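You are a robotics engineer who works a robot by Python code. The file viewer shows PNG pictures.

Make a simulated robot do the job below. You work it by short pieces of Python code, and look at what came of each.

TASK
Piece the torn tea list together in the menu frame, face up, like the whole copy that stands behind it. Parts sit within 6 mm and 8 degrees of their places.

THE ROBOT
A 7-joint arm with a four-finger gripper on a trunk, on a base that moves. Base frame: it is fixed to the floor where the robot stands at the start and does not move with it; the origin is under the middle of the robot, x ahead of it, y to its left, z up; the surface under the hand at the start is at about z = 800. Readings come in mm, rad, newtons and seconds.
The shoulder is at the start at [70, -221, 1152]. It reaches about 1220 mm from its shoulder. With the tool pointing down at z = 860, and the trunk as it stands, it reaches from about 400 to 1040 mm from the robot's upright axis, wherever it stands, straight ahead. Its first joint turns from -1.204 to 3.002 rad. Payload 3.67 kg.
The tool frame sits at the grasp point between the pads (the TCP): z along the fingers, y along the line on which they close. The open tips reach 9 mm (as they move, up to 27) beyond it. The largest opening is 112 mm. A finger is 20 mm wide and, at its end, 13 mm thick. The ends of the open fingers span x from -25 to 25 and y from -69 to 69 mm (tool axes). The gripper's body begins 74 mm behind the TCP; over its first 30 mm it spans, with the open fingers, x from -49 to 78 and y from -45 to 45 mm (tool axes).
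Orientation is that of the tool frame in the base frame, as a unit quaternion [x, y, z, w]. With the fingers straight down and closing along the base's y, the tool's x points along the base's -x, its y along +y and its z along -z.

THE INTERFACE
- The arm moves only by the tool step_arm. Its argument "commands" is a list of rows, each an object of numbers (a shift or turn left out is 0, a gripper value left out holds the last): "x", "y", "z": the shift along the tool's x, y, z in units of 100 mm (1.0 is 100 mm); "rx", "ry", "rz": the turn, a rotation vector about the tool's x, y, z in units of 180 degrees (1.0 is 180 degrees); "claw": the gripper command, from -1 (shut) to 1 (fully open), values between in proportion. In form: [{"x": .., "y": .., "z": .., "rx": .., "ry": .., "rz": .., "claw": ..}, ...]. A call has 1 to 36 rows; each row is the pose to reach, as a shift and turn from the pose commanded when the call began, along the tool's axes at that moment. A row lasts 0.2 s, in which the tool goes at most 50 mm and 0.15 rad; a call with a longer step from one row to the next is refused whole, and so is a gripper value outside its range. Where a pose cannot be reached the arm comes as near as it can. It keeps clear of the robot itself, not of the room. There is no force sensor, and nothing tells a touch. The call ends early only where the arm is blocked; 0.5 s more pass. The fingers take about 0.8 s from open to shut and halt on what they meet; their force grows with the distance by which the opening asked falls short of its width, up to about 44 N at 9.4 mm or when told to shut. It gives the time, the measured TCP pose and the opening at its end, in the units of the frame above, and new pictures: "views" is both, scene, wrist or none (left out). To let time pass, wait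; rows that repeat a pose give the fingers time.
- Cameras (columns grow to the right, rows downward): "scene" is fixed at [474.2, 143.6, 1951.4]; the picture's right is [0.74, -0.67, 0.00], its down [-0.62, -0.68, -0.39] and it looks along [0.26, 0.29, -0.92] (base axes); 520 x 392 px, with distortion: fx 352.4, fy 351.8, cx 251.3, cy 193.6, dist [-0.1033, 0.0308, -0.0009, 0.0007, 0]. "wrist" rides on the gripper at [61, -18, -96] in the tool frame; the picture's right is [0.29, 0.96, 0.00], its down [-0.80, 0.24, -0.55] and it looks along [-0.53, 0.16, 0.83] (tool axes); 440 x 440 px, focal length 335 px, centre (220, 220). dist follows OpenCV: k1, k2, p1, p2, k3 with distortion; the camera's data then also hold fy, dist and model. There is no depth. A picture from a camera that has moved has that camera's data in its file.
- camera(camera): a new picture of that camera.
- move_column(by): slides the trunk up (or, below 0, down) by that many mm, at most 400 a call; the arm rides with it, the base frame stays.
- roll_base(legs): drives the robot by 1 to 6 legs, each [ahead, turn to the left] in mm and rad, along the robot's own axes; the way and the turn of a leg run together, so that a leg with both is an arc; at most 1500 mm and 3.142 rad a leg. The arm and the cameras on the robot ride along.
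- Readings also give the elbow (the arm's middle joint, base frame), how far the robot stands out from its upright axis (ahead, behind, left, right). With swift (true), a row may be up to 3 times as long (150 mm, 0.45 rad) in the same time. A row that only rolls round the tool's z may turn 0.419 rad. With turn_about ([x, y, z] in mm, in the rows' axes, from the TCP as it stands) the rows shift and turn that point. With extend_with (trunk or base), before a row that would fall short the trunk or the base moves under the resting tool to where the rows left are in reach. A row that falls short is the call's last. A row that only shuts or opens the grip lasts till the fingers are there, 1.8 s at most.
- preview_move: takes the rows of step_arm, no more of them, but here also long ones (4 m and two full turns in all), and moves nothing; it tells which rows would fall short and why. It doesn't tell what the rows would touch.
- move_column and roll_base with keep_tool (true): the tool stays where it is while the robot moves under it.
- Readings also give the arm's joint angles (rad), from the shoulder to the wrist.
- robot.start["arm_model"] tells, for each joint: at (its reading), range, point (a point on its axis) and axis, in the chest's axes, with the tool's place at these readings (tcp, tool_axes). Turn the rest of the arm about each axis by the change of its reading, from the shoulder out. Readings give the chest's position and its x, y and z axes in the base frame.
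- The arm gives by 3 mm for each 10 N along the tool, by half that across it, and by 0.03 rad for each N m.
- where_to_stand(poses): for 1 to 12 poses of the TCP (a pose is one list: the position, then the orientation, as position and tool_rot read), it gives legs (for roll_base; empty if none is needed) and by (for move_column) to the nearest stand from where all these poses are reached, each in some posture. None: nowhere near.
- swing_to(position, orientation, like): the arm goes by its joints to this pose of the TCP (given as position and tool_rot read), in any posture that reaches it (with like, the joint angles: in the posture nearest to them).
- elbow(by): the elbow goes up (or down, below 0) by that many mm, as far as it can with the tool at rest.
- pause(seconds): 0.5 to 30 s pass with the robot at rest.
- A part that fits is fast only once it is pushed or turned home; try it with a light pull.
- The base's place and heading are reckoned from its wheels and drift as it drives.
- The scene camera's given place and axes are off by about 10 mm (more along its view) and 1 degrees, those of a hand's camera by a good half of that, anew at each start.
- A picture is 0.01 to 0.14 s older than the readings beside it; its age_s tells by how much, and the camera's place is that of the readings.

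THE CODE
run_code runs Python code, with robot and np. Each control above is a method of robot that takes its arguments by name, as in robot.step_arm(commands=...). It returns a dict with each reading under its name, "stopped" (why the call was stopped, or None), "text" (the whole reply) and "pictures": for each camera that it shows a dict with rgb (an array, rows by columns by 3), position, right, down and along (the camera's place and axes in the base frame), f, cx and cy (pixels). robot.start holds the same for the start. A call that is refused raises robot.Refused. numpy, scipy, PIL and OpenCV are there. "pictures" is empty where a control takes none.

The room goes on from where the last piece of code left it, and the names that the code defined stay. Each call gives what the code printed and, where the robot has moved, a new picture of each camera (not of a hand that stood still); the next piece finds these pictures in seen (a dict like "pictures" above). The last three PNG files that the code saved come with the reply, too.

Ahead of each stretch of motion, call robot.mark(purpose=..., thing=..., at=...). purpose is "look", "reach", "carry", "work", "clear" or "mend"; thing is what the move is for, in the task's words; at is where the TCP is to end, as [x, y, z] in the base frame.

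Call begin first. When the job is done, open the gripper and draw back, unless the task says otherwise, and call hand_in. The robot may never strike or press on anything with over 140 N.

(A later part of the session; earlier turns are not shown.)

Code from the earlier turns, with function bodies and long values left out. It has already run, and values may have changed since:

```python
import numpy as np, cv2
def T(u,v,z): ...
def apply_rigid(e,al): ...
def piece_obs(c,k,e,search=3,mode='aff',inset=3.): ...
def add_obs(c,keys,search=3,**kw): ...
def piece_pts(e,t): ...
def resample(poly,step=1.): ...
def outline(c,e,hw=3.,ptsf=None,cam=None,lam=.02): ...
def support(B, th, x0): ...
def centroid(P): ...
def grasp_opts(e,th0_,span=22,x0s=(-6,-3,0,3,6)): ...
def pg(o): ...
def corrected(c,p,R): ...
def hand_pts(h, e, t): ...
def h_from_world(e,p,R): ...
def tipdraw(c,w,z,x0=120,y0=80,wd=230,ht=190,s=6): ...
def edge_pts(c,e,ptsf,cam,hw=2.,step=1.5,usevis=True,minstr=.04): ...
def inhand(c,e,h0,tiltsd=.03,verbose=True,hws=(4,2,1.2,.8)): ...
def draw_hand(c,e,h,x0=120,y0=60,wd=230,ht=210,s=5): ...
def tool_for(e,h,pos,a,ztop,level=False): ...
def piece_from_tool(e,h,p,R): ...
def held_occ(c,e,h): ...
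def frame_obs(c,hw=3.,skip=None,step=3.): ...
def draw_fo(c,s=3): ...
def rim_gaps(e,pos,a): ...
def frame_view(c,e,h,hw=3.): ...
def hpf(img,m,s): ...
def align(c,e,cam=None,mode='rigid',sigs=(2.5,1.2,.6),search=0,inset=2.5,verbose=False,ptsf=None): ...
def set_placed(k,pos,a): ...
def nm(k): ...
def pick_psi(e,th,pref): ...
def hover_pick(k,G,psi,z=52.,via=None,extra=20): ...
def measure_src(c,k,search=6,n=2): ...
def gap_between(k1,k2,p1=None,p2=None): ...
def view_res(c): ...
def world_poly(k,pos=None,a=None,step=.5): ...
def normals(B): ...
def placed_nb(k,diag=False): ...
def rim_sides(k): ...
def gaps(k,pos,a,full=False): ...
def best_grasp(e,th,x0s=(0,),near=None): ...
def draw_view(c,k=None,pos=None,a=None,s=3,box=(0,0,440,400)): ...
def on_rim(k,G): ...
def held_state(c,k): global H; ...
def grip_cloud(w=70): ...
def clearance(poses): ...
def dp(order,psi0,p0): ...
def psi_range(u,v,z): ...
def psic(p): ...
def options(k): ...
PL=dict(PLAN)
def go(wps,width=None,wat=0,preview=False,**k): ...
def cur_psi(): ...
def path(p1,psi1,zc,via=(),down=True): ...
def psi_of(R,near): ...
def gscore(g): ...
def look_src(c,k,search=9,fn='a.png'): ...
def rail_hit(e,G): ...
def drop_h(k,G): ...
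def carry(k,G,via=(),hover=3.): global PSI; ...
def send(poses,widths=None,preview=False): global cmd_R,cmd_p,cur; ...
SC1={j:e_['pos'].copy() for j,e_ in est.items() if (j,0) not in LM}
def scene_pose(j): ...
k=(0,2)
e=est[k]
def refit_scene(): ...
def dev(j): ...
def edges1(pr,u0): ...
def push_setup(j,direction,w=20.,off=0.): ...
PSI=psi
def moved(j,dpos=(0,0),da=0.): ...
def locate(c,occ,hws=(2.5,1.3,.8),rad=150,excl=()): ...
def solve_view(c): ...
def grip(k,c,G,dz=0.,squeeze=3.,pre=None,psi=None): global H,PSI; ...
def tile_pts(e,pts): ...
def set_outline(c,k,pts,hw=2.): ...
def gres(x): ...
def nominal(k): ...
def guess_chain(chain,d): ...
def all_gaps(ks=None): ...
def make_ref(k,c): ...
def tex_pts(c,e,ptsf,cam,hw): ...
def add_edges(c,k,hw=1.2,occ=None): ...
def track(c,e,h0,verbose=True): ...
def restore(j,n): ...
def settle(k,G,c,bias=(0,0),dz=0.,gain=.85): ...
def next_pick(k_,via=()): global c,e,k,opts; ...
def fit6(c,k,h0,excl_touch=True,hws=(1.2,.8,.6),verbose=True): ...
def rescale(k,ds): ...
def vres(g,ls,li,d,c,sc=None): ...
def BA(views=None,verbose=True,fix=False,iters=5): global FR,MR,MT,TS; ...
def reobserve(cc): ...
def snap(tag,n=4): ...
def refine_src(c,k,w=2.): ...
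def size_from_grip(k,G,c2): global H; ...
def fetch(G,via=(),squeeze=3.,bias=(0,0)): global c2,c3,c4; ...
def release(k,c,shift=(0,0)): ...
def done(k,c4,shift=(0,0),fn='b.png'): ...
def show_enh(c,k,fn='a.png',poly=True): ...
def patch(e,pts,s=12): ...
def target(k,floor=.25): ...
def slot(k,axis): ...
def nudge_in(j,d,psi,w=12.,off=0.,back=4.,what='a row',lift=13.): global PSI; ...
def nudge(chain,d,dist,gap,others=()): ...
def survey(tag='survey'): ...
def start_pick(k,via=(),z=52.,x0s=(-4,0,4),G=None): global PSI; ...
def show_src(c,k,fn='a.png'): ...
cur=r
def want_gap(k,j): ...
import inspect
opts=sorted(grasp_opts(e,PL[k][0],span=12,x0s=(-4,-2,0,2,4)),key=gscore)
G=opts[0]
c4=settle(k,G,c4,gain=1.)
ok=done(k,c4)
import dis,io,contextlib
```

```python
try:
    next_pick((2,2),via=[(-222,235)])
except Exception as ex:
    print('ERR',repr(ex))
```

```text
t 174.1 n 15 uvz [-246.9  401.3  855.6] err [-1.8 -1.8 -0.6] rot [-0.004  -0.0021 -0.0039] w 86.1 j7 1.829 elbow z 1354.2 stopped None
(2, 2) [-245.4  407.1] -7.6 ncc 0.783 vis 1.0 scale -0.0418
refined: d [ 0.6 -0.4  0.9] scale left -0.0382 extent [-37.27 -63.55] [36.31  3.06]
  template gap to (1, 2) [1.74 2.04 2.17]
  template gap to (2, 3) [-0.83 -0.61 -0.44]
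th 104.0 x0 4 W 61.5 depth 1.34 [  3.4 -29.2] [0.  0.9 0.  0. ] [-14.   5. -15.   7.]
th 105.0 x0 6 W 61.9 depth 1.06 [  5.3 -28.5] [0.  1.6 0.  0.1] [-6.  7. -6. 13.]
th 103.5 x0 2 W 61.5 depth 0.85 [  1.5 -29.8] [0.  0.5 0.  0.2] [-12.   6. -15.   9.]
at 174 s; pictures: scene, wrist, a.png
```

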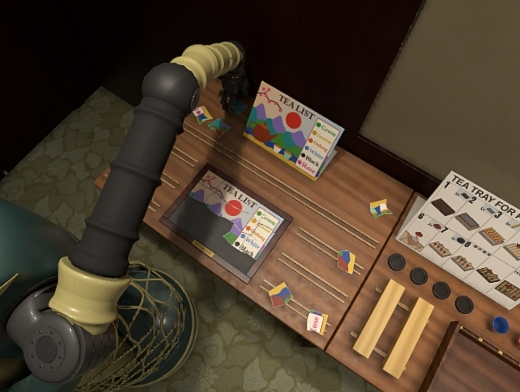

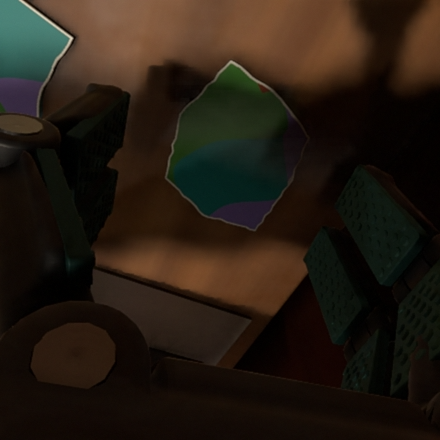

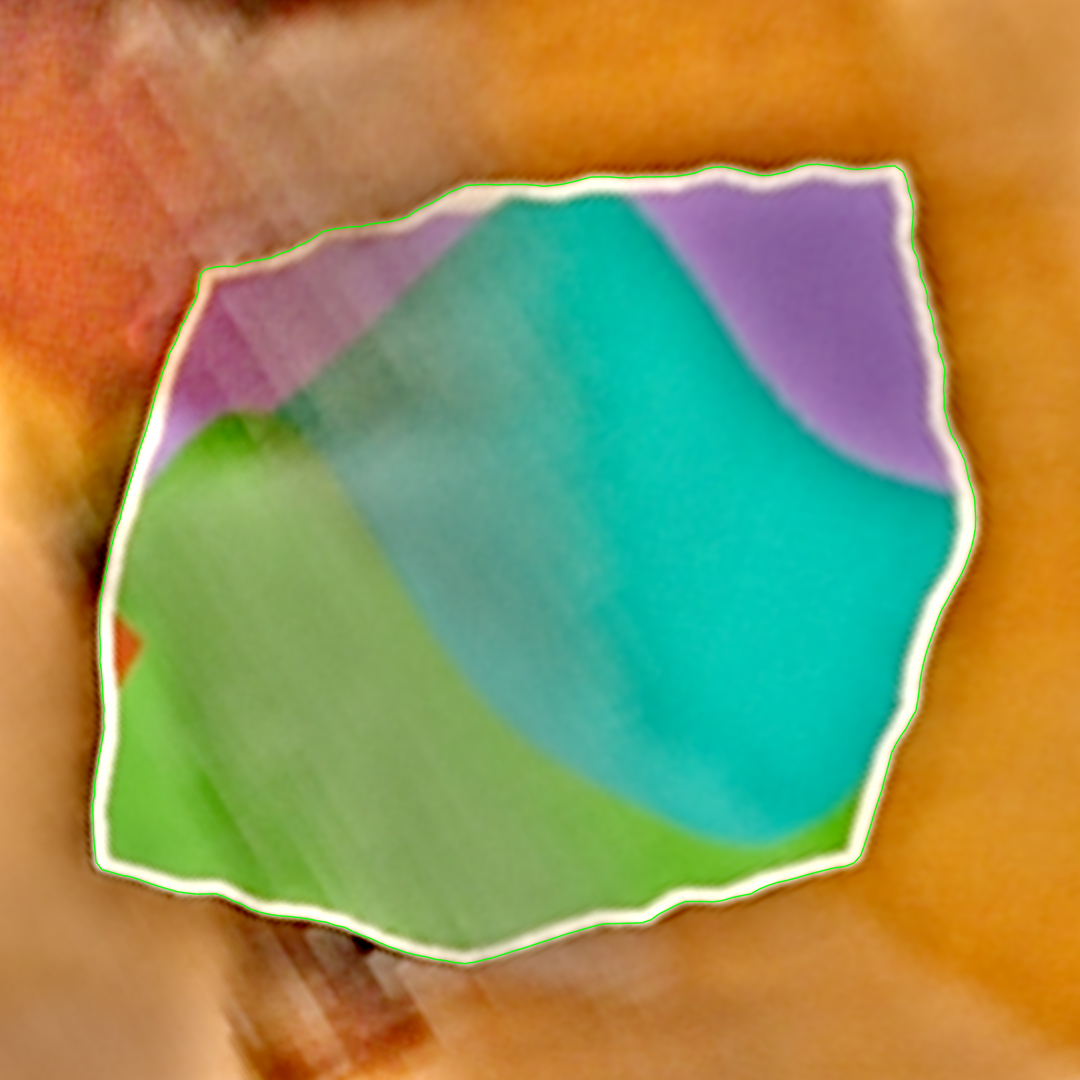

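```python
G=opts[0]
try:
    fetch(G,via=[(-222,235)])
except Exception as ex:
    print('ERR',repr(ex))
```

```text
t 175.7 n 6 uvz [-242.4  405.5  825.4] err [-1.2 -1.1  1.4] rot [-0.004  -0.0021 -0.0021] w 61.4 j7 1.819 elbow z 1325.1 stopped None
in hand [ 3.18  1.79 22.97] yaw -164.98 tilt [ 0.16 -0.29] n 140 res 0.03 y span -30.91 31.0 tip 24.36
grip ok True overlap 1.39 touch True
size cues % [ 0.    0.07 -0.31] -> h [ 3.32  1.72 22.57] [-165.      0.14   -0.1 ]
t 179.8 n 16 uvz [  4.  -22.3 845. ] err [-0.   0.7  0.7] rot [-0.0007  0.0027 -0.0042] w 61.4 j7 1.569 elbow z 1548.1 stopped None
held: change [ 0.03 -0.02  0.03] [ 0.02 -0.02  0.01] n 134 57 res 0.18
d [ 0.2 -0.1  0. ] sd [0.06 0.1  0.08] off target [0.14 0.79] -0.16 height 7.82 {(1, 1): (0.13, 2.18), (1, 2): (-0.53, -0.12), (1, 3): (0.83, 2.67), (2, 3): (0.34, 0.71)}
step [-0.2  -0.75 -3.64] 0.14
t 180.9 n 1 uvz [  2.7 -24.  841.2] err [-1.1 -0.2  0.6] rot [-0.0007  0.0027  0.0034] w 61.4 j7 1.566 elbow z 1546.0 stopped None
held: change [-0.06 -0.03 -0.01] [ 0.15  0.01 -0.63] n 137 57 res 0.22
d [ 0.6 -0.1  0.1] sd [0.06 0.1  0.08] off target [-1.11 -0.52] 0.18 height 4.16 {(1, 1): (0.28, 2.08), (1, 2): (0.83, 1.08), (1, 3): (2.42, 3.38), (2, 3): (1.17, 1.97)}
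track err [0.15 0.88 0.75] -> [-0.94  0.36  0.71] [-0.0025  0.0037]
at 181 s; pictures: scene, wrist, a.png
```

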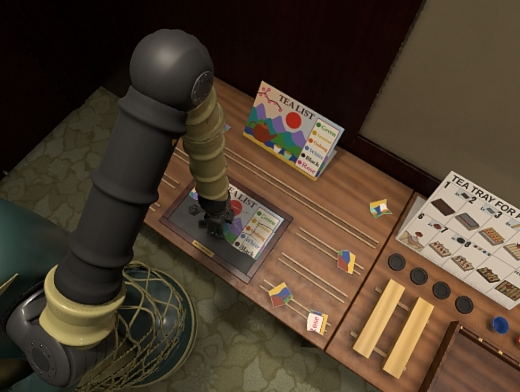

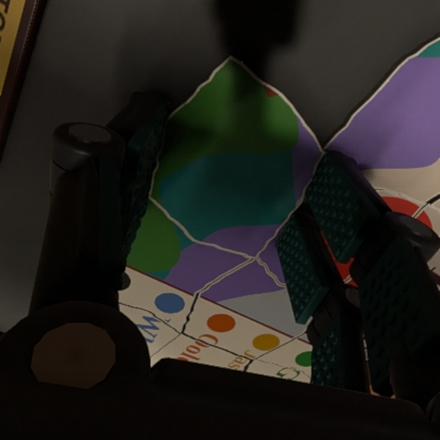

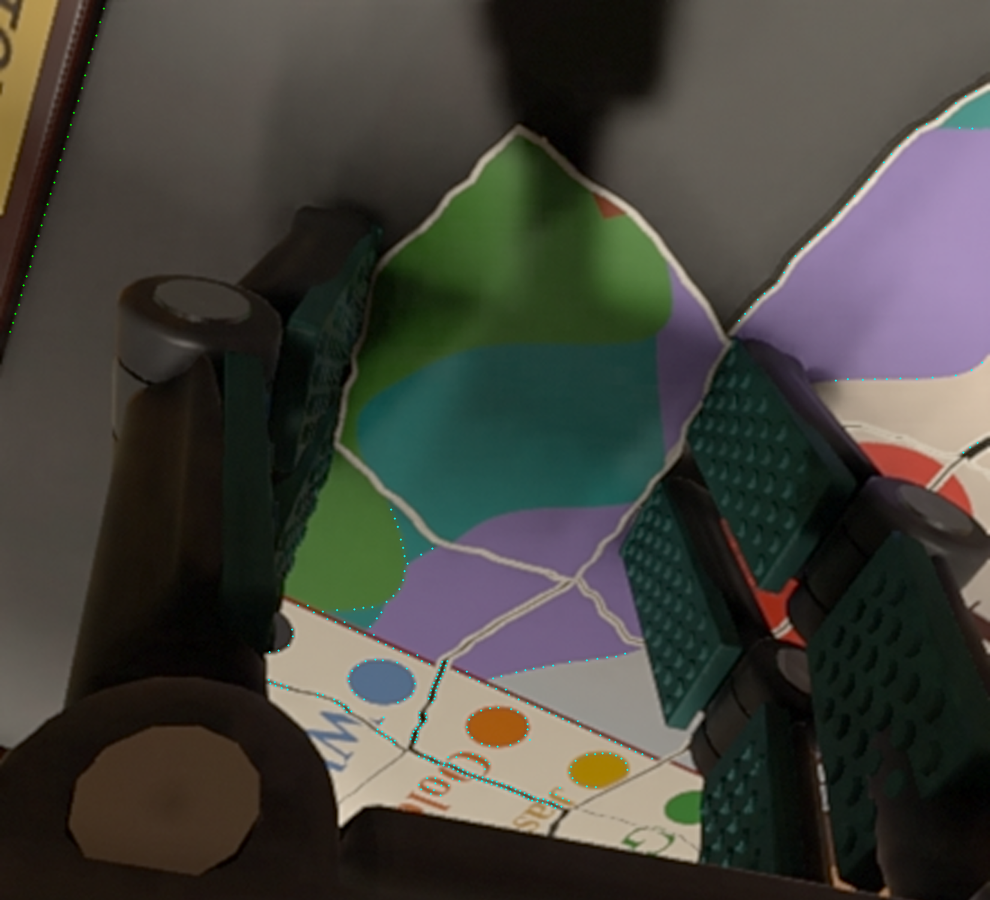

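```python
c4=settle(k,G,c4,gain=0.9)
```

```text
step [ 1.    0.47 -0.  ] -0.16
t 181.4 n 1 uvz [  4.1 -24.7 840.9] err [-0.8 -1.4  0.3] rot [ 0.      0.     -0.0038] w 61.4 j7 1.567 elbow z 1543.9 stopped None
held: change [0.05 0.03 0.01] [-0.13 -0.03  0.54] n 136 57 res 0.18
d [0.9 0.9 0.4] sd [0.06 0.1  0.08] off target [-0.66 -0.73] 0.04 height 4.14 {(1, 1): (0.6, 2.34), (1, 2): (1.05, 1.35), (1, 3): (2.35, 3.53), (2, 3): (0.68, 1.48)}
track err [-0.94  0.36  0.71] -> [-1.43 -0.38  0.71] [0.0037 0.0016]
at 181 s; pictures: scene, wrist
```

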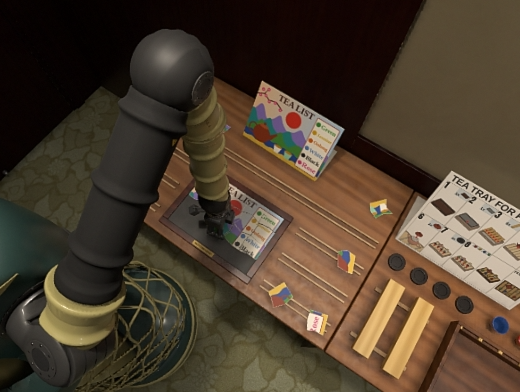

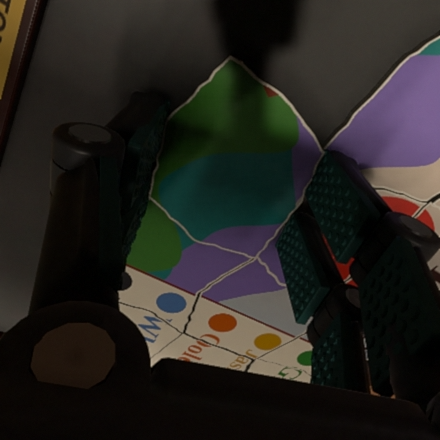

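```python
ok=done(k,c4,shift=(0.5,0.6))
print(ok)
```

```text
t 182.3 n 3 uvz [  6.3 -22.9 842.6] err [ 1.  -0.3  2. ] rot [-0.0017  0.001  -0.0038] w 71.3 j7 1.566 elbow z 1544.3 stopped None
(2, 2) h [ 3.7   1.39 26.87] [-164.89   -0.21   -0.29] n 110 56 res 0.01 z over level: mean 0.26 min 0.11 max 0.40
in-hand shift [ 0.36 -0.32  4.28] 0.08 | off target [ 0.9  -0.55] -0.46
placed (2, 2) vs nominal [0.81 0.26] -0.46 {(1, 1): (1.37, 2.75), (1, 2): (0.77, 1.26), (1, 3): (1.81, 3.0), (2, 3): (-0.69, -0.27)} frame [  0.58   5.3   -0.   160.63 112.68] scale 0.15
flat True
True
at 182 s; pictures: scene, wrist, b.png
```

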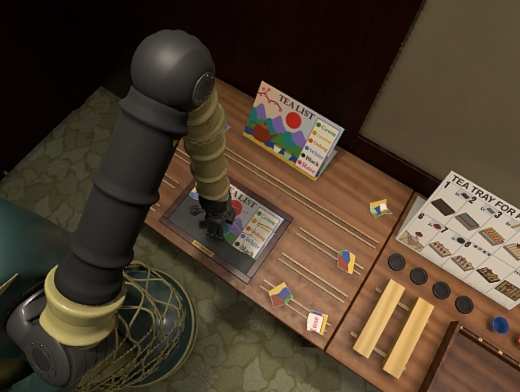

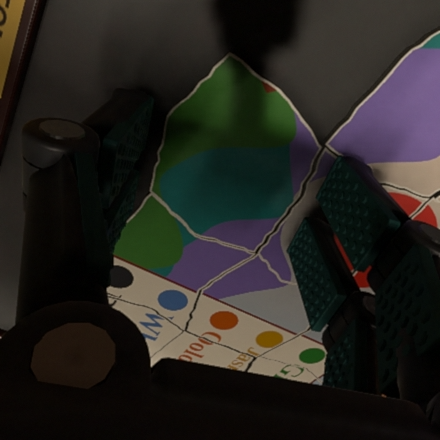

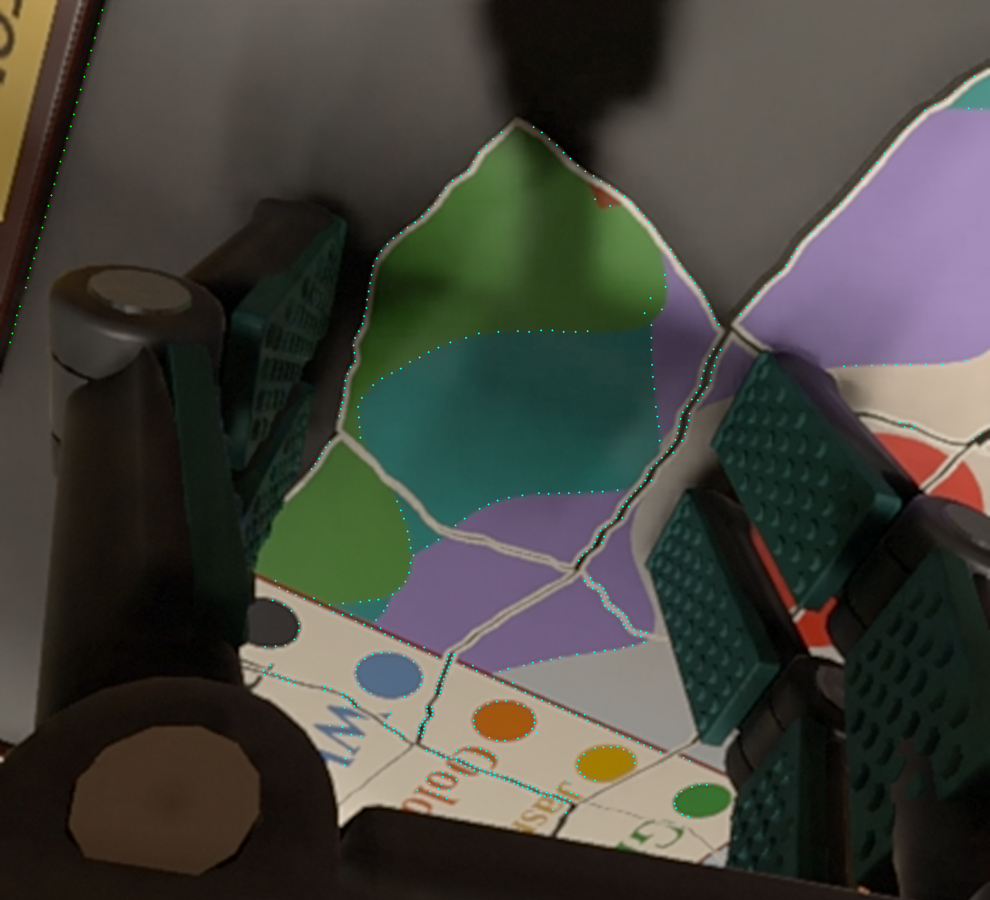

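```python
try:
    next_pick((2,1))
except Exception as ex:
    print('ERR',repr(ex))
```

```text
t 190.0 n 10 uvz [-278.7 -106.5  862.4] err [-0.6 -0.6 -0.8] rot [ 0.0018 -0.0022  0.0012] w 88.4 j7 -0.642 elbow z 1501.5 stopped None
(2, 1) [-277.8  -99.9] 75.5 ncc 0.751 vis 1.0 scale -0.022
refined: d [ 0.2 -0.1  0.8] scale left -0.02 extent [-97.9  -62.05] [-30.14   4.51]
  template gap to (1, 1) [0.24 0.49 0.64]
  template gap to (2, 2) [1.17 1.6  1.89]
th 83.0 x0 0 W 62.7 depth 1.20 [-67.7 -32.7] [0.  0.2 0.  9.1] [-25.  22. -17.   6.]
th 82.5 x0 -2 W 63.2 depth 1.14 [-69.7 -32.3] [0.  0.3 0.  8.6] [-24.  24. -15.   5.]
th 81.5 x0 -4 W 63.4 depth 1.05 [-71.7 -32.1] [0.  0.  0.  7.5] [-24.  25. -12.   6.]
at 190 s; pictures: scene, wrist, a.png
```

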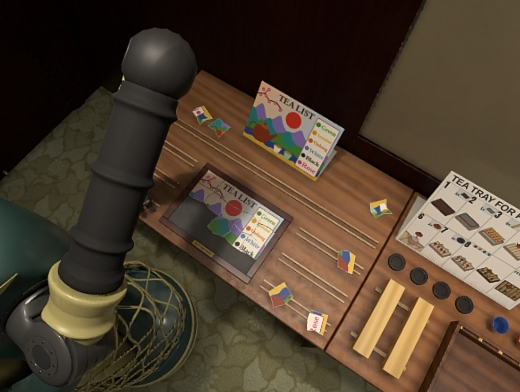

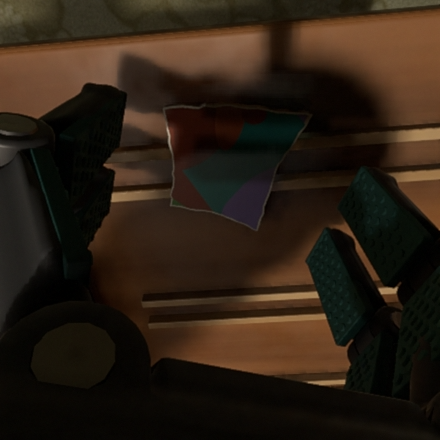

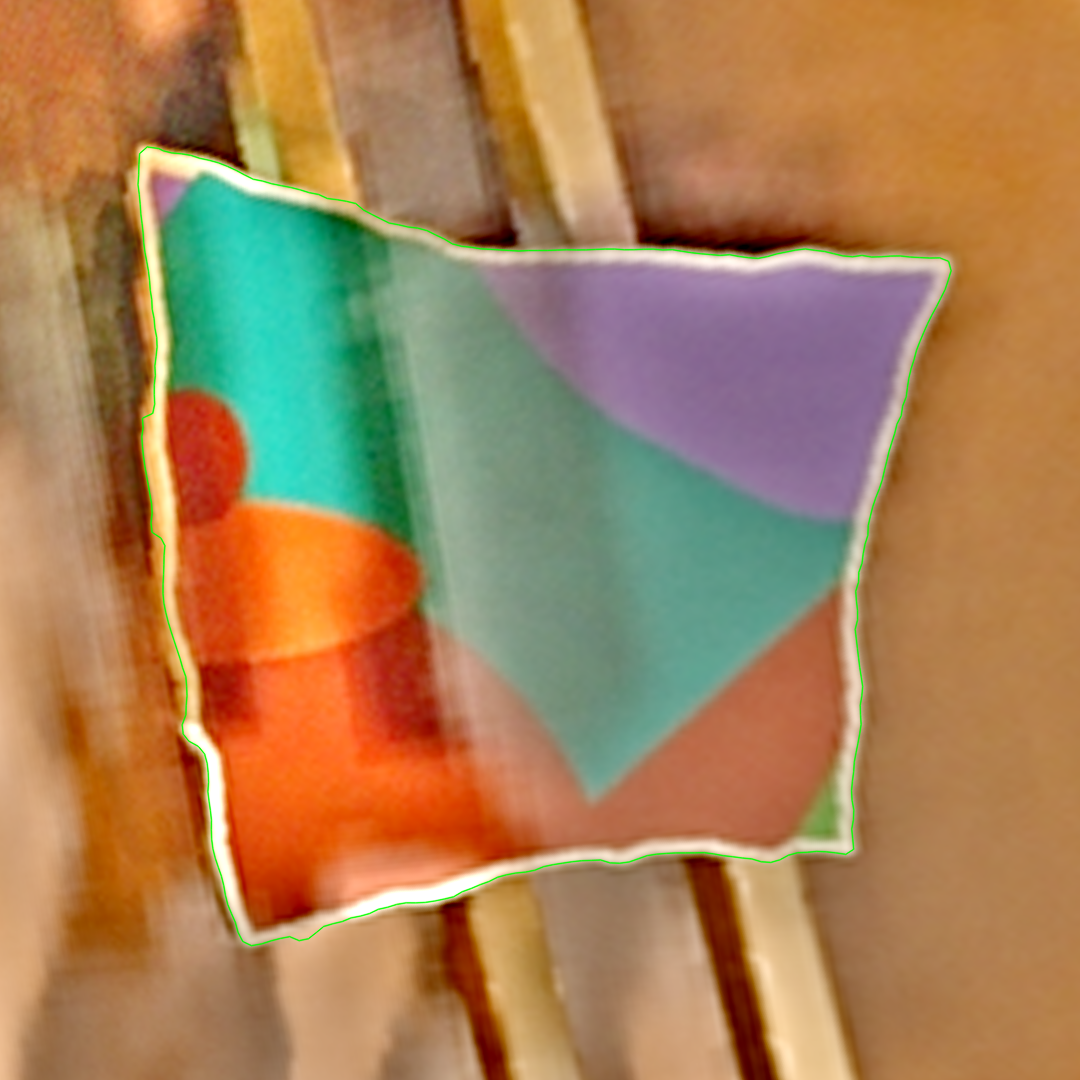

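```python
patch(e,[(156,395),(154,440),(157,490),(163,545)])
opts=sorted(grasp_opts(e,PL[k][0],span=14,x0s=(-8,-6,-4,-2,0,2,4,6)),key=gscore)
for G in opts[:10]: pg(G); 
print([round(gscore(G),2) for G in opts[:10]])
o2=sorted(grasp_opts(e,0,span=20,x0s=(-8,-4,0,4,8)),key=gscore)
for G in o2[:5]: pg(G)
print(cur['joints'] if 'joints' in cur else list(cur.keys()))
```

```text
th 82.5 x0 -2 W 63.1 depth 1.24 [-69.6 -32.3] [0.  0.2 0.  8.6] [-24.  24. -15.   6.]
th 83.0 x0 0 W 62.7 depth 1.10 [-67.6 -32.6] [0.  0.2 0.  9. ] [-25.  22. -17.   5.]
th 81.5 x0 -4 W 63.3 depth 1.03 [-71.7 -32.1] [0.  0.  0.  7.5] [-24.  24. -12.   5.]
th 80.0 x0 -8 W 63.2 depth 1.25 [-75.8 -31.8] [0.  0.1 0.  5.8] [-24.  25.  -7.   6.]
th 80.5 x0 -6 W 63.4 depth 0.96 [-73.7 -32. ] [0.2 0.  0.  6.4] [-24.  24. -10.   6.]
th 71.0 x0 -8 W 64.7 depth 0.97 [-75.1 -27.1] [8.8 0.  0.  0.1] [-13.  24.  -6.   6.]
th 83.5 x0 2 W 62.5 depth 0.57 [-65.5 -32.8] [0.  0.3 0.  9.7] [-24.  20. -20.   5.]
th 83.5 x0 4 W 62.3 depth 0.38 [-63.6 -33.1] [ 0.   0.   0.  10.1] [-24.  24. -22.   5.]
th 95.5 x0 6 W 62.1 depth 0.09 [-61.2 -27. ] [0.  8.9 0.  2. ] [-24.   6. -25.  13.]
th 89.0 x0 6 W 61.9 depth 0.18 [-61.1 -30.6] [0.  4.4 0.  7.1] [-24.  18. -25.  16.]
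[np.float64(-1.07), np.float64(-1.05), np.float64(-0.82), np.float64(-0.8), np.float64(-0.62), np.float64(-0.55), np.float64(-0.37), np.float64(-0.17), np.float64(0.8), np.float64(1.43)]
th 18.0 x0 -8 W 66.5 depth 3.33 [-67.3 -20.1] [0.3 0.  4.9 0. ] [-5.  6. -6. 25.]
th 3.0 x0 -4 W 66.4 depth 0.59 [-62.8 -24.2] [0.  8.2 0.  0.2] [-17.   6. -25.   7.]
th 2.5 x0 0 W 66.2 depth 0.38 [-62.7 -28.2] [0.  8.8 0.  0.5] [-21.  13.  -9.   5.]
th -8.5 x0 0 W 66.4 depth 0.25 [-68.3 -28.2] [0.  0.2 0.  6.7] [-24.  21. -24.   6.]
th 3.5 x0 -8 W 66.4 depth 0.59 [-63.  -20.1] [0.  7.1 0.  0. ] [-12.   6. -23.  11.]
['stopped', 'text', 'time', 'position', 'tool_rot', 'width', 'joint angles', 'elbow', "joints allow a turn about the tool's z of", 'trunk travel left (down, up)', 'robot x, y, heading', 'stands out', 'chest position', 'chest axes', 'pictures']
at 190 s; pictures: none, as the robot has not moved
```

```python
G=opts[0]
try:
    fetch(G)
except Exception as ex:
    print('ERR',repr(ex))
```

```text
t 192.0 n 6 uvz [-275.3 -105.8  833.2] err [-0.3 -0.5  2.5] rot [ 0.0018 -0.0022 -0.0003] w 62.6 j7 -0.567 elbow z 1478.1 stopped None
in hand [-4.97  4.9  22.42] yaw 172.36 tilt [ 0.15 -0.32] n 131 res 0.18 y span -31.36 32.11 tip 24.17
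grip ok True overlap 1.76 touch True
size cues % [ 0.   -0.47 -0.13] -> h [-4.9   4.82 22.26] [172.25  -0.11  -0.36]
t 195.3 n 14 uvz [-66.  -27.2 844.5] err [1.3 0.3 0.4] rot [ 0.0016 -0.0042  0.0024] w 62.6 j7 0.305 elbow z 1488.7 stopped None
held: change [ 0.07 -0.04 -0.06] [ 0.06 -0.01  0.01] n 135 55 res 0.18
d [ 0.4  0.6 -0.2] sd [0.05 0.05 0.06] off target [0.73 0.92] 0.08 height 7.5 {(1, 0): (2.76, 3.59), (1, 1): (-0.6, -0.25), (1, 2): (1.21, 2.85), (2, 2): (-0.23, 0.21)}
step [-0.71 -0.66 -3.18] -0.06
t 195.8 n 1 uvz [-68.  -29.2 840.9] err [ 0. -1. -0.] rot [ 0.0016 -0.0042  0.0035] w 62.6 j7 0.321 elbow z 1484.4 stopped None
held: change [ 0.04 -0.01 -0.05] [-0.02 -0.01  0.  ] n 134 54 res 0.19
d [ 1.5  0.1 -0.1] sd [0.06 0.05 0.06] off target [-0.56 -0.06] 0.08 height 4.08 {(1, 0): (2.32, 3.25), (1, 1): (0.43, 0.98), (1, 2): (2.67, 3.63), (2, 2): (1.08, 1.31)}
track err [0.81 0.82 0.21] -> [ 0.25  0.5  -0.08] [0.0025 0.0033]
at 196 s; pictures: scene, wrist, a.png
```

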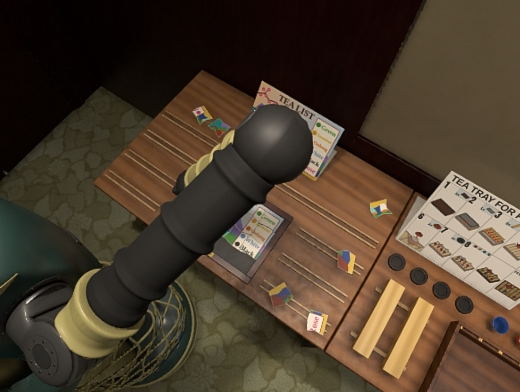

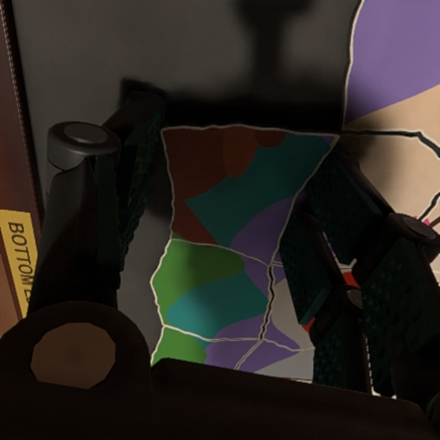

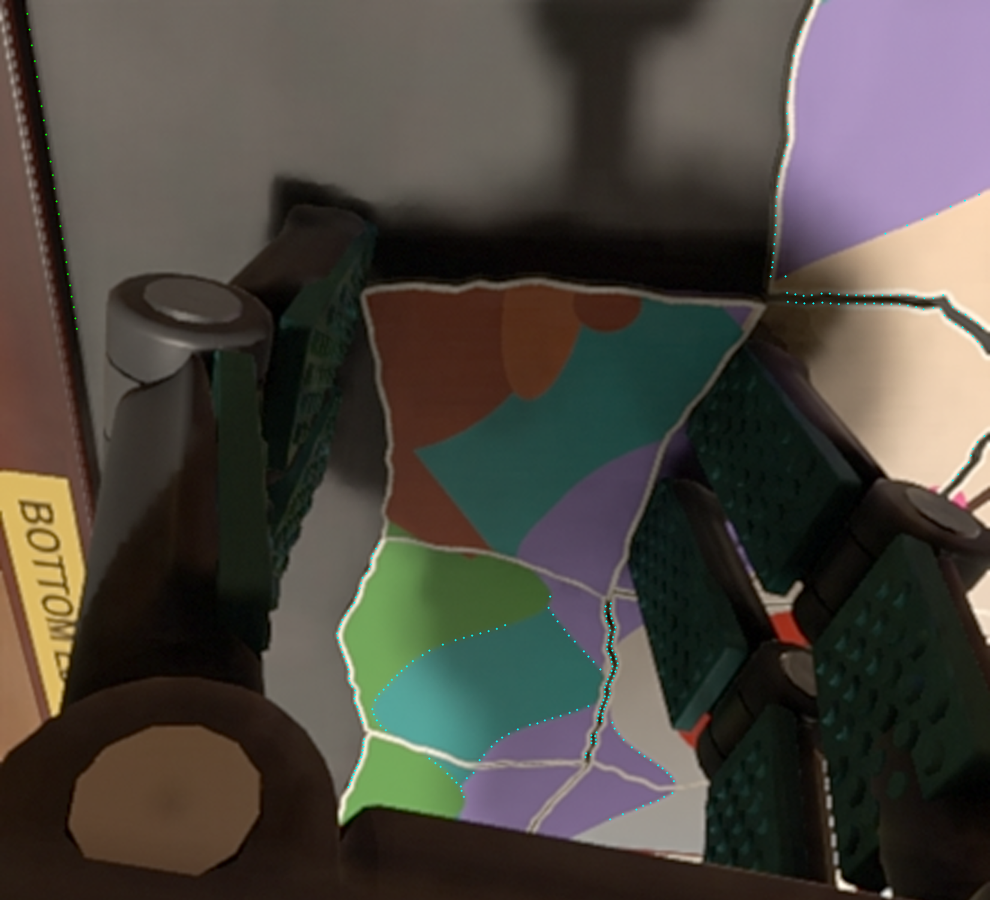

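```python
ok=done(k,c4)
print(ok)
print('slot u (2,0)',slot((2,0),0))
for c_ in range(1,5): print('slot v',c_,slot((3,c_),1))
```

```text
t 196.3 n 1 uvz [-68.7 -28.2 840.6] err [-0.7 -0.  -0.3] rot [ 0.0016 -0.0042  0.0035] w 72.2 j7 0.321 elbow z 1484.6 stopped None
(2, 1) h [-4.63  4.83 25.78] [171.98   0.06  -0.2 ] n 126 55 res 0.17 z over level: mean 0.10 min -0.08 max 0.28
in-hand shift [0.17 0.05 3.62] -0.31 | off target [-0.96 -0.07] 0.34
placed (2, 1) vs nominal [ 0.53 -0.55] -0.18 {(1, 0): (2.06, 3.08), (1, 1): (0.18, 0.99), (1, 2): (2.56, 3.62), (2, 2): (1.44, 1.76)} frame [  0.56   5.29  -0.   160.68 112.67] scale 0.03
flat True
True
slot u (2,0) 3.165238809198546
slot v 1 1.2755295591524216
slot v 2 2.0916864548881877
slot v 3 1.8991715183263487
slot v 4 0.9364985719285144
at 196 s; pictures: scene, wrist, b.png
```

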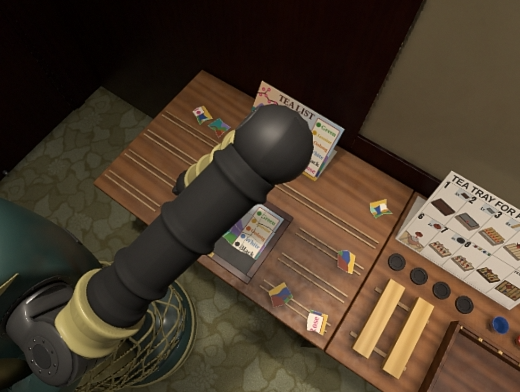

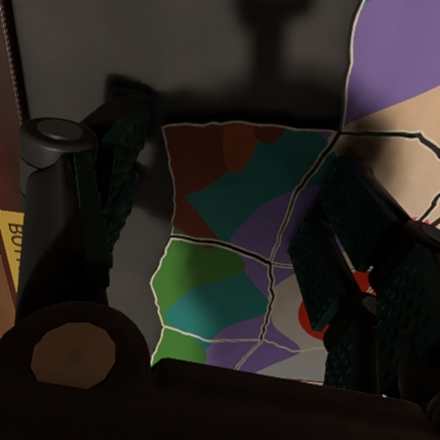

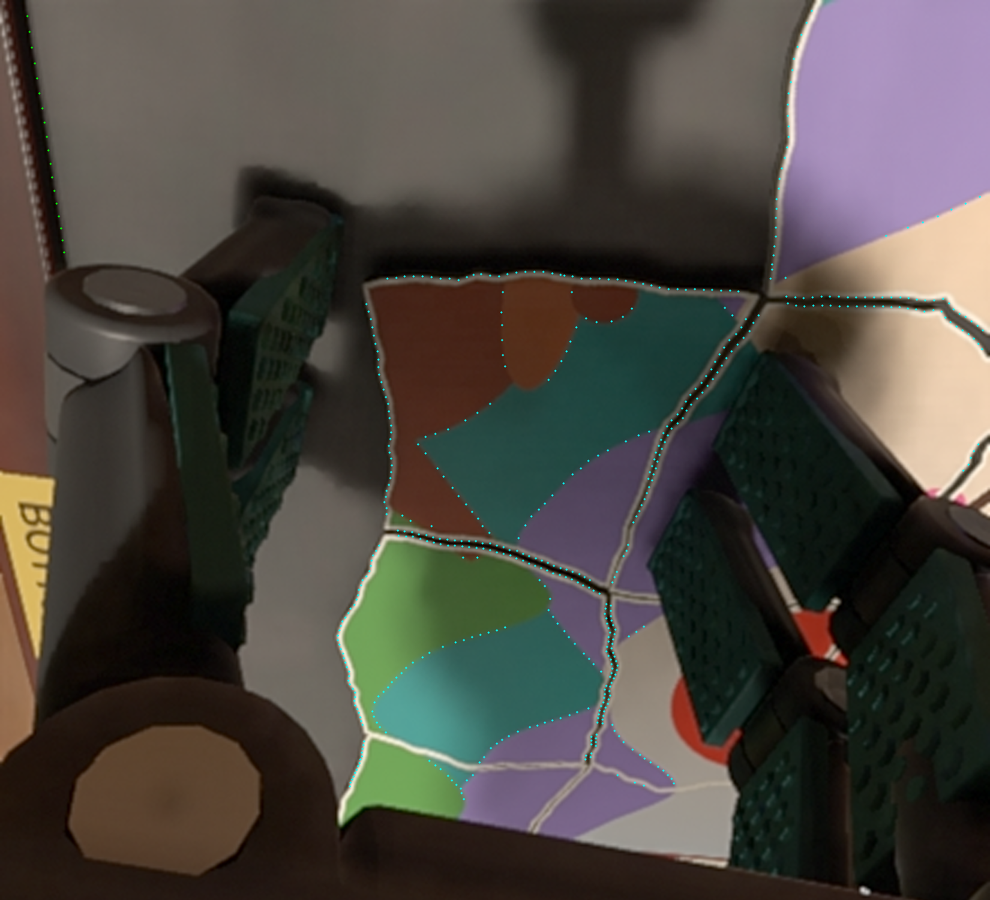

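```python
try:
    next_pick((2,0),via=[(-215,200)])
except Exception as ex:
    print('ERR',repr(ex))
```

```text
t 199.0 n 11 uvz [-223.9  313.2  853.1] err [-1.   2.3 -2.8] rot [-0.0014  0.0014  0.0037] w 83.0 j7 -0.405 elbow z 1352.4 stopped None
no match teapot handle_pick (2, 0) -0.010727863106355933
(2, 0) [-206.5  329.5] 6.4 ncc 0.016 vis 0.93 scale -0.1277
no match teapot handle_pick (2, 0) -0.010727863106355933
refined: d [-0.6 -0.4  0.8] scale left -0.2186 extent [-165.68  -63.29] [-88.62   4.97]
  template gap to (1, 0) [-2.66  0.    0.7 ]
  template gap to (2, 1) [-1.07 -0.37 -0.07]
th 92.0 x0 -6 W 60.7 depth 3.10 [-133.3  -29.1] [0.3 0.  1.1 0. ] [-16.  24. -24.  24.]
th 92.0 x0 -4 W 61.5 depth 2.68 [-131.3  -29. ] [0.7 0.  2.1 0. ] [-18.  24. -12.  24.]
th 86.5 x0 4 W 65.2 depth 1.15 [-123.1  -26.6] [7.6 0.  0.  0.2] [-23.  22. -17.  25.]
at 199 s; pictures: scene, wrist, a.png
```

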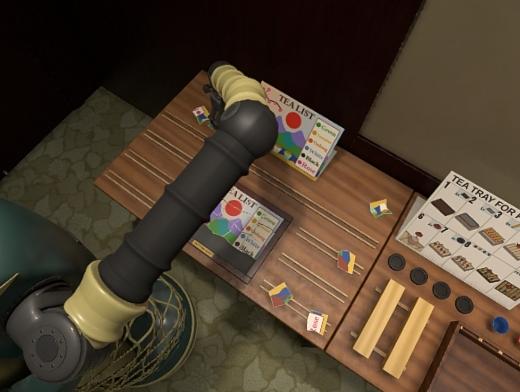

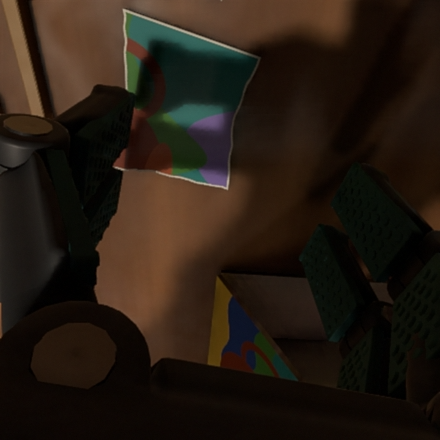

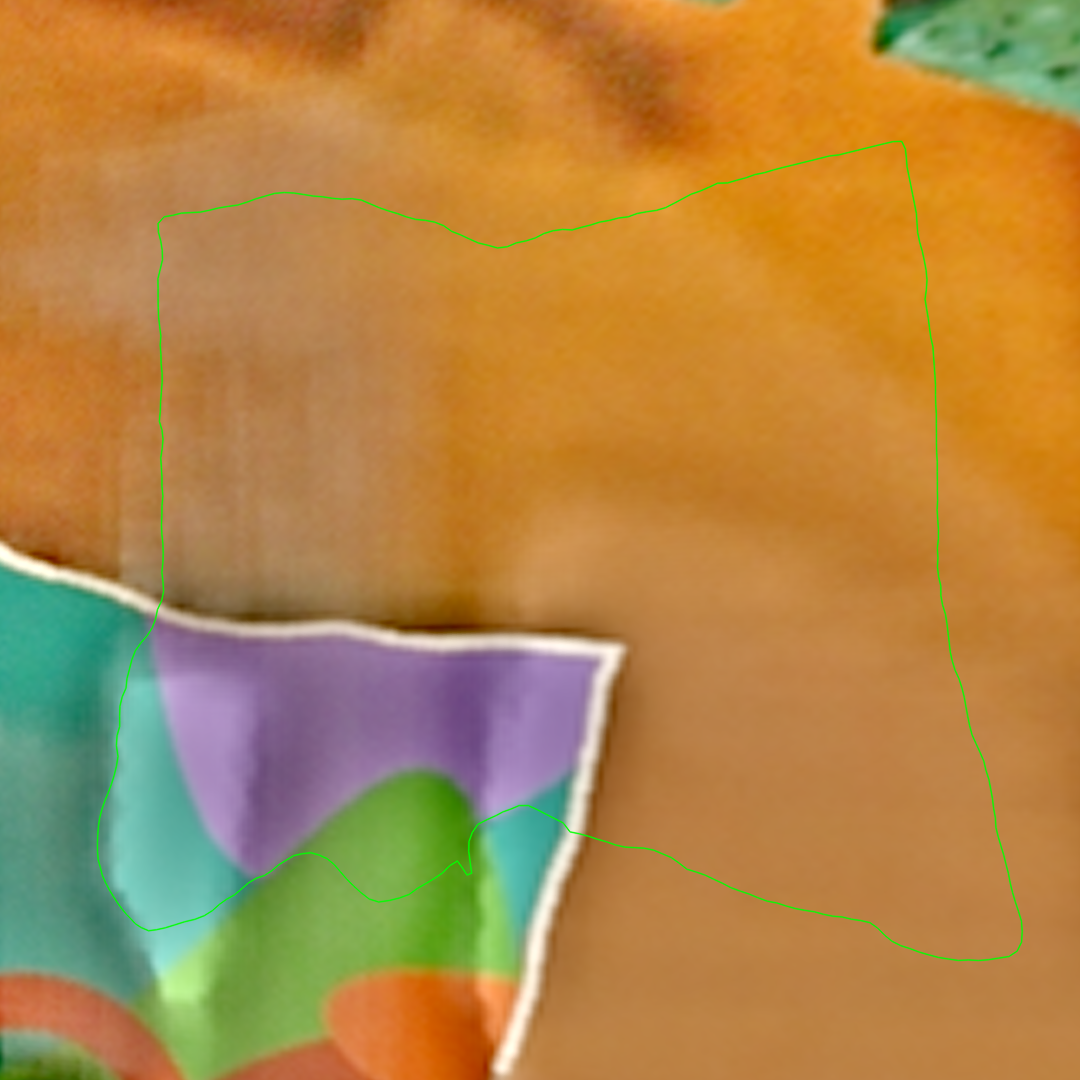

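```python
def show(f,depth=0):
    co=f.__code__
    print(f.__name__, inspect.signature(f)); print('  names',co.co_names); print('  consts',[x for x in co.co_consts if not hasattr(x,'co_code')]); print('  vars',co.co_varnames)
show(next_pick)
print({kk:(v if np.size(v)<8 else np.shape(v)) if not isinstance(v,(dict,list,str)) else type(v) for kk,v in e.items()})
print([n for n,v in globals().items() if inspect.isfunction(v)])
```

```text
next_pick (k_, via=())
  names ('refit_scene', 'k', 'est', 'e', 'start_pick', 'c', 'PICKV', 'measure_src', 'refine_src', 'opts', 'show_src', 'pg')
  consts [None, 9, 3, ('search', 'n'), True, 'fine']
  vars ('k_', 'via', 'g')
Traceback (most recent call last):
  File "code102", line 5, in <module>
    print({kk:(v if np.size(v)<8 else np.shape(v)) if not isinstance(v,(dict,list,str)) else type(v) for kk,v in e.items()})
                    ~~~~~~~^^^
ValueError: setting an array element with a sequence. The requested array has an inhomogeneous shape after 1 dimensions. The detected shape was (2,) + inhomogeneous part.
at 199 s; pictures: none, as the robot has not moved
```

```python
def desc(v):
    try:
        a=np.asarray(v,float); return np.round(a,2).tolist() if a.size<8 else a.shape
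    except Exception: return str(type(v))+str(v)[:80]
print({kk:desc(v) for kk,v in e.items()})
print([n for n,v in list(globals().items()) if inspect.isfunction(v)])
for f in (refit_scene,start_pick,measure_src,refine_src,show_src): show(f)
```

```text
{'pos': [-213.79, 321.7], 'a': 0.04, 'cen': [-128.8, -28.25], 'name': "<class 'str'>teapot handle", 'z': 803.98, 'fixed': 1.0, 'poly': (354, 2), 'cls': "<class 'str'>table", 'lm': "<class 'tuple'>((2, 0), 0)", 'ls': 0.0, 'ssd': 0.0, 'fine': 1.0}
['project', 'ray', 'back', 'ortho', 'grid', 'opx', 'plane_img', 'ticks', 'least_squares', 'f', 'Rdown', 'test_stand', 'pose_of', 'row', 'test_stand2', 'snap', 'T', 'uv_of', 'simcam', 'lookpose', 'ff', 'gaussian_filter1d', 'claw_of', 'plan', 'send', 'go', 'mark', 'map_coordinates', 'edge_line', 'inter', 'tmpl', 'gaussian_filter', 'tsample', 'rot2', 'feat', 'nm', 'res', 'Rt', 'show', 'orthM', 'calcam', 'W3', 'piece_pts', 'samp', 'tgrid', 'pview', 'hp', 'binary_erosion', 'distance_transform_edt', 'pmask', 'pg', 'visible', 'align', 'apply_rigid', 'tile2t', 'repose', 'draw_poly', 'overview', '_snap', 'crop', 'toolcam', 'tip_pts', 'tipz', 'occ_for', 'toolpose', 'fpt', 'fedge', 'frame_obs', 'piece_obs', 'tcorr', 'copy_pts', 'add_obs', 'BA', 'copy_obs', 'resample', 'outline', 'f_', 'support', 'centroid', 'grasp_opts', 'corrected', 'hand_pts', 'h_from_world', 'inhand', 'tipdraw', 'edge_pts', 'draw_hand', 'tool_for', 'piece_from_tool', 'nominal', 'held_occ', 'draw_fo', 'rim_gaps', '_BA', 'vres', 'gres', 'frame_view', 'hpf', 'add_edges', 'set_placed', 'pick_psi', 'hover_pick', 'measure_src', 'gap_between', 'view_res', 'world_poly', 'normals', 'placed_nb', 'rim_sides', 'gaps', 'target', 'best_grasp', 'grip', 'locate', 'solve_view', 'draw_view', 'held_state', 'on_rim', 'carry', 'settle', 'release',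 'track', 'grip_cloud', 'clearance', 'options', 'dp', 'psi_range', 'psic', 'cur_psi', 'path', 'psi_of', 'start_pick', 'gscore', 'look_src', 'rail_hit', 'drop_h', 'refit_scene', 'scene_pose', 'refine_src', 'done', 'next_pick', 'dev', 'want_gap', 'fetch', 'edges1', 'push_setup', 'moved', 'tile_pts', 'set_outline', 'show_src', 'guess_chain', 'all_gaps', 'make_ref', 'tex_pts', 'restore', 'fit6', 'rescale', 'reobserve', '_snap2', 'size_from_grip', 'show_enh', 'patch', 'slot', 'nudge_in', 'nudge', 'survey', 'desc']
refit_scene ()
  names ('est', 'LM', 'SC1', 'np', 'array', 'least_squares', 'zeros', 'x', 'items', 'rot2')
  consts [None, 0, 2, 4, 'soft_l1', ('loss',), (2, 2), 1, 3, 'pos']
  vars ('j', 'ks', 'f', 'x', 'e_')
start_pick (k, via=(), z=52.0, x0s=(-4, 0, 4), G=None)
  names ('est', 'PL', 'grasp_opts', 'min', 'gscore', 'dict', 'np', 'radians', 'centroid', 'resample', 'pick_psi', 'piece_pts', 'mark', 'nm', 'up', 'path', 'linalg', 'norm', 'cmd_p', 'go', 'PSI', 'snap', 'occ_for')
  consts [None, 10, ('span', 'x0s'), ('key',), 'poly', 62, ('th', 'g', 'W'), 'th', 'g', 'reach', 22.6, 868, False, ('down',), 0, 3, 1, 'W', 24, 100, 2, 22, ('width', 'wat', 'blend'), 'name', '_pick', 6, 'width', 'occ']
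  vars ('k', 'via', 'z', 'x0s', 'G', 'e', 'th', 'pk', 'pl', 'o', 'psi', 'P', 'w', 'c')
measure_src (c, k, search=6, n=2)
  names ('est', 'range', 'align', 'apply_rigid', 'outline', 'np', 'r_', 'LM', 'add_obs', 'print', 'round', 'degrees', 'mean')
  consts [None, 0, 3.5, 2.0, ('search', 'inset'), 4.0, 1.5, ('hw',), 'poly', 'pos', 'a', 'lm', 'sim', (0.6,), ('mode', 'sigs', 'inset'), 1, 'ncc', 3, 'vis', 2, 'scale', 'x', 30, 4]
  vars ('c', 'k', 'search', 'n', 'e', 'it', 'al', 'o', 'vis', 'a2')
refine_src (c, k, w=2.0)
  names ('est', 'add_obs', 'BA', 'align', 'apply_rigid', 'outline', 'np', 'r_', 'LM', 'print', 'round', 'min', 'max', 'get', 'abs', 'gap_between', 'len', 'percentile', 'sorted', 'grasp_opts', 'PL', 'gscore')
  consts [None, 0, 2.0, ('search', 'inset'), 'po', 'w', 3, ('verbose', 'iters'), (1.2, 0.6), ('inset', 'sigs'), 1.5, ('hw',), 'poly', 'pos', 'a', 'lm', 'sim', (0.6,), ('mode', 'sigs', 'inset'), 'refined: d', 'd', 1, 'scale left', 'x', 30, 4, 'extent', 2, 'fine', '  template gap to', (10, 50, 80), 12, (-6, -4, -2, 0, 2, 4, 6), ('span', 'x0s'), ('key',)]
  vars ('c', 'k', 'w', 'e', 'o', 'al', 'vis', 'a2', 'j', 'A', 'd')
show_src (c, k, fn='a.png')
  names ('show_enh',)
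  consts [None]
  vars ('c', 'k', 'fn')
at 199 s; pictures: none, as the robot has not moved
```

```python
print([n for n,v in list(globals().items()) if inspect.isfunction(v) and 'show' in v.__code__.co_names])
from PIL import Image
a0=robot.start['pictures']['scene']['rgb']
print(type(SC1), list(SC1.keys())[:3] if isinstance(SC1,dict) else None, SC1.get((2,0)) if isinstance(SC1,dict) else None)
cands=[n for n,v in list(globals().items()) if isinstance(v,(list,dict)) and n[0].isupper()]
print(cands)
sc=robot.camera(camera='scene')['pictures']['scene']['rgb']
im=np.hstack([a0[70:170,170:290],sc[70:170,170:290]])
Image.fromarray(im).resize((1440,600),Image.LANCZOS).save('a.png')
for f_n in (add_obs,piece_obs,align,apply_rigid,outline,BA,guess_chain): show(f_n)
```

```text
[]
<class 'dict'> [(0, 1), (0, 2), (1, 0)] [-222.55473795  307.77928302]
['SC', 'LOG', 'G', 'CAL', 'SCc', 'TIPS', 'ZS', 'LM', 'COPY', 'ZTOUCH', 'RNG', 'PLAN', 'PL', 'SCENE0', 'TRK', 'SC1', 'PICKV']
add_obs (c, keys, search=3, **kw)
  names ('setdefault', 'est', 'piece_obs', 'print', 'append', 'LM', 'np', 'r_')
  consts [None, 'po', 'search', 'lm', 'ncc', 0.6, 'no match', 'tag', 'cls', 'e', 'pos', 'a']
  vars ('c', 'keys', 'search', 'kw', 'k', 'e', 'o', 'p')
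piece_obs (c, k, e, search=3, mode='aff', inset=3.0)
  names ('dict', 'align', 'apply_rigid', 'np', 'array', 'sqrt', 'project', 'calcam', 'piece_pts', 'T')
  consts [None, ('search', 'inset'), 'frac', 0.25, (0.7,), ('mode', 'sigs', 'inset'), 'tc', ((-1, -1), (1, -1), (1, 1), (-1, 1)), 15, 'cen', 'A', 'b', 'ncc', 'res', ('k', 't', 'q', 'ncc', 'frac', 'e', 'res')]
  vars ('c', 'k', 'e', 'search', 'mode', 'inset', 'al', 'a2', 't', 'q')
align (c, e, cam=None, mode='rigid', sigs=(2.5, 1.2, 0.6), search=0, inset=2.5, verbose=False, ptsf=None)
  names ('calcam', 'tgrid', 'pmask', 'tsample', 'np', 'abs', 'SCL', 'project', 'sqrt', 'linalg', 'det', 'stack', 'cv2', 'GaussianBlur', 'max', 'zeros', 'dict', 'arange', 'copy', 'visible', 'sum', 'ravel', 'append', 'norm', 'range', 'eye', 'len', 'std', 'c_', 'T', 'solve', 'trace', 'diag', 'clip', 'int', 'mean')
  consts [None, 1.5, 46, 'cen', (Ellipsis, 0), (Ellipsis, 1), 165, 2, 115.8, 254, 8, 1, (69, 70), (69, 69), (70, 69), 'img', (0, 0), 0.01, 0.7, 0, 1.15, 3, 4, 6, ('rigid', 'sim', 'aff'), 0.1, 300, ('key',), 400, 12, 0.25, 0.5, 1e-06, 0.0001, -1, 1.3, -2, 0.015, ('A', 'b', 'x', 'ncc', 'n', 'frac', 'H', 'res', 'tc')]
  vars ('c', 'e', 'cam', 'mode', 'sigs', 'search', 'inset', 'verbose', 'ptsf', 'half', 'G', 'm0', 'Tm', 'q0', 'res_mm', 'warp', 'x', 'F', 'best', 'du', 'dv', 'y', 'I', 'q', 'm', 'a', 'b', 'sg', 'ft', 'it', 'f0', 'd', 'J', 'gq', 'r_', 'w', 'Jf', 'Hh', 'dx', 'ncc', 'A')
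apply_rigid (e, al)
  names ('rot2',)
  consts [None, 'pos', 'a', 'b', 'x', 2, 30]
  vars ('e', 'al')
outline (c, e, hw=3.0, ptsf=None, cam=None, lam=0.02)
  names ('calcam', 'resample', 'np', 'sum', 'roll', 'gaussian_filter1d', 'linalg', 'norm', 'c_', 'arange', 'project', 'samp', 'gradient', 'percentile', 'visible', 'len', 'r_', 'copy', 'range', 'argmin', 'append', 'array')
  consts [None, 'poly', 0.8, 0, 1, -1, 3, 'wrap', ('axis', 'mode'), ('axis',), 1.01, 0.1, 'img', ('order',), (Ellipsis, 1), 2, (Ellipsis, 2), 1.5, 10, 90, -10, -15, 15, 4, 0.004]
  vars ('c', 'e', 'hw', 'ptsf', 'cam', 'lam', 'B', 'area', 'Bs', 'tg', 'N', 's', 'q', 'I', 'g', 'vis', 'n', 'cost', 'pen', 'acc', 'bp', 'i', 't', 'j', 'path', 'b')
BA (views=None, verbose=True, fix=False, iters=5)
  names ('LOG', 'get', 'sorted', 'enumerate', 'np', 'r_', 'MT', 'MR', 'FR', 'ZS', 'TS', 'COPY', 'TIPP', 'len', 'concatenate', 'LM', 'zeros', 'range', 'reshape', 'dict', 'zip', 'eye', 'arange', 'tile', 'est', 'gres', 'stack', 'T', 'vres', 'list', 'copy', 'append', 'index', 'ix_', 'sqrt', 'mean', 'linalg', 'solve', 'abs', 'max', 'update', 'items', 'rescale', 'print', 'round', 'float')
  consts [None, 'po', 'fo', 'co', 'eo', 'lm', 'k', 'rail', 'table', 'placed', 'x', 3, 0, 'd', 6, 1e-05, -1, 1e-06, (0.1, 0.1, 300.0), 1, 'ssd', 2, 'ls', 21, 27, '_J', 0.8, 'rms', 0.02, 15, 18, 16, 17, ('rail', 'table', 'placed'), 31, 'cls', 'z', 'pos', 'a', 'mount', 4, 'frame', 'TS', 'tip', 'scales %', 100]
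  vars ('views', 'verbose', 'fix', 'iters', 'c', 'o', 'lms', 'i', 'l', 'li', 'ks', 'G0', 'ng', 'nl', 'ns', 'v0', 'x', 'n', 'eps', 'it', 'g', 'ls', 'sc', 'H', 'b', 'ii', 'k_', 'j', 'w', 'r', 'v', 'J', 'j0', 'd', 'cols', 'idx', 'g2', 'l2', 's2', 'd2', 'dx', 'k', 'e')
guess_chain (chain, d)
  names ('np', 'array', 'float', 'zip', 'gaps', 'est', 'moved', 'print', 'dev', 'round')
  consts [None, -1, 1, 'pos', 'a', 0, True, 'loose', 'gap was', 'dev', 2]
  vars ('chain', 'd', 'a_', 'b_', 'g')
at 199 s; pictures: a.png
```

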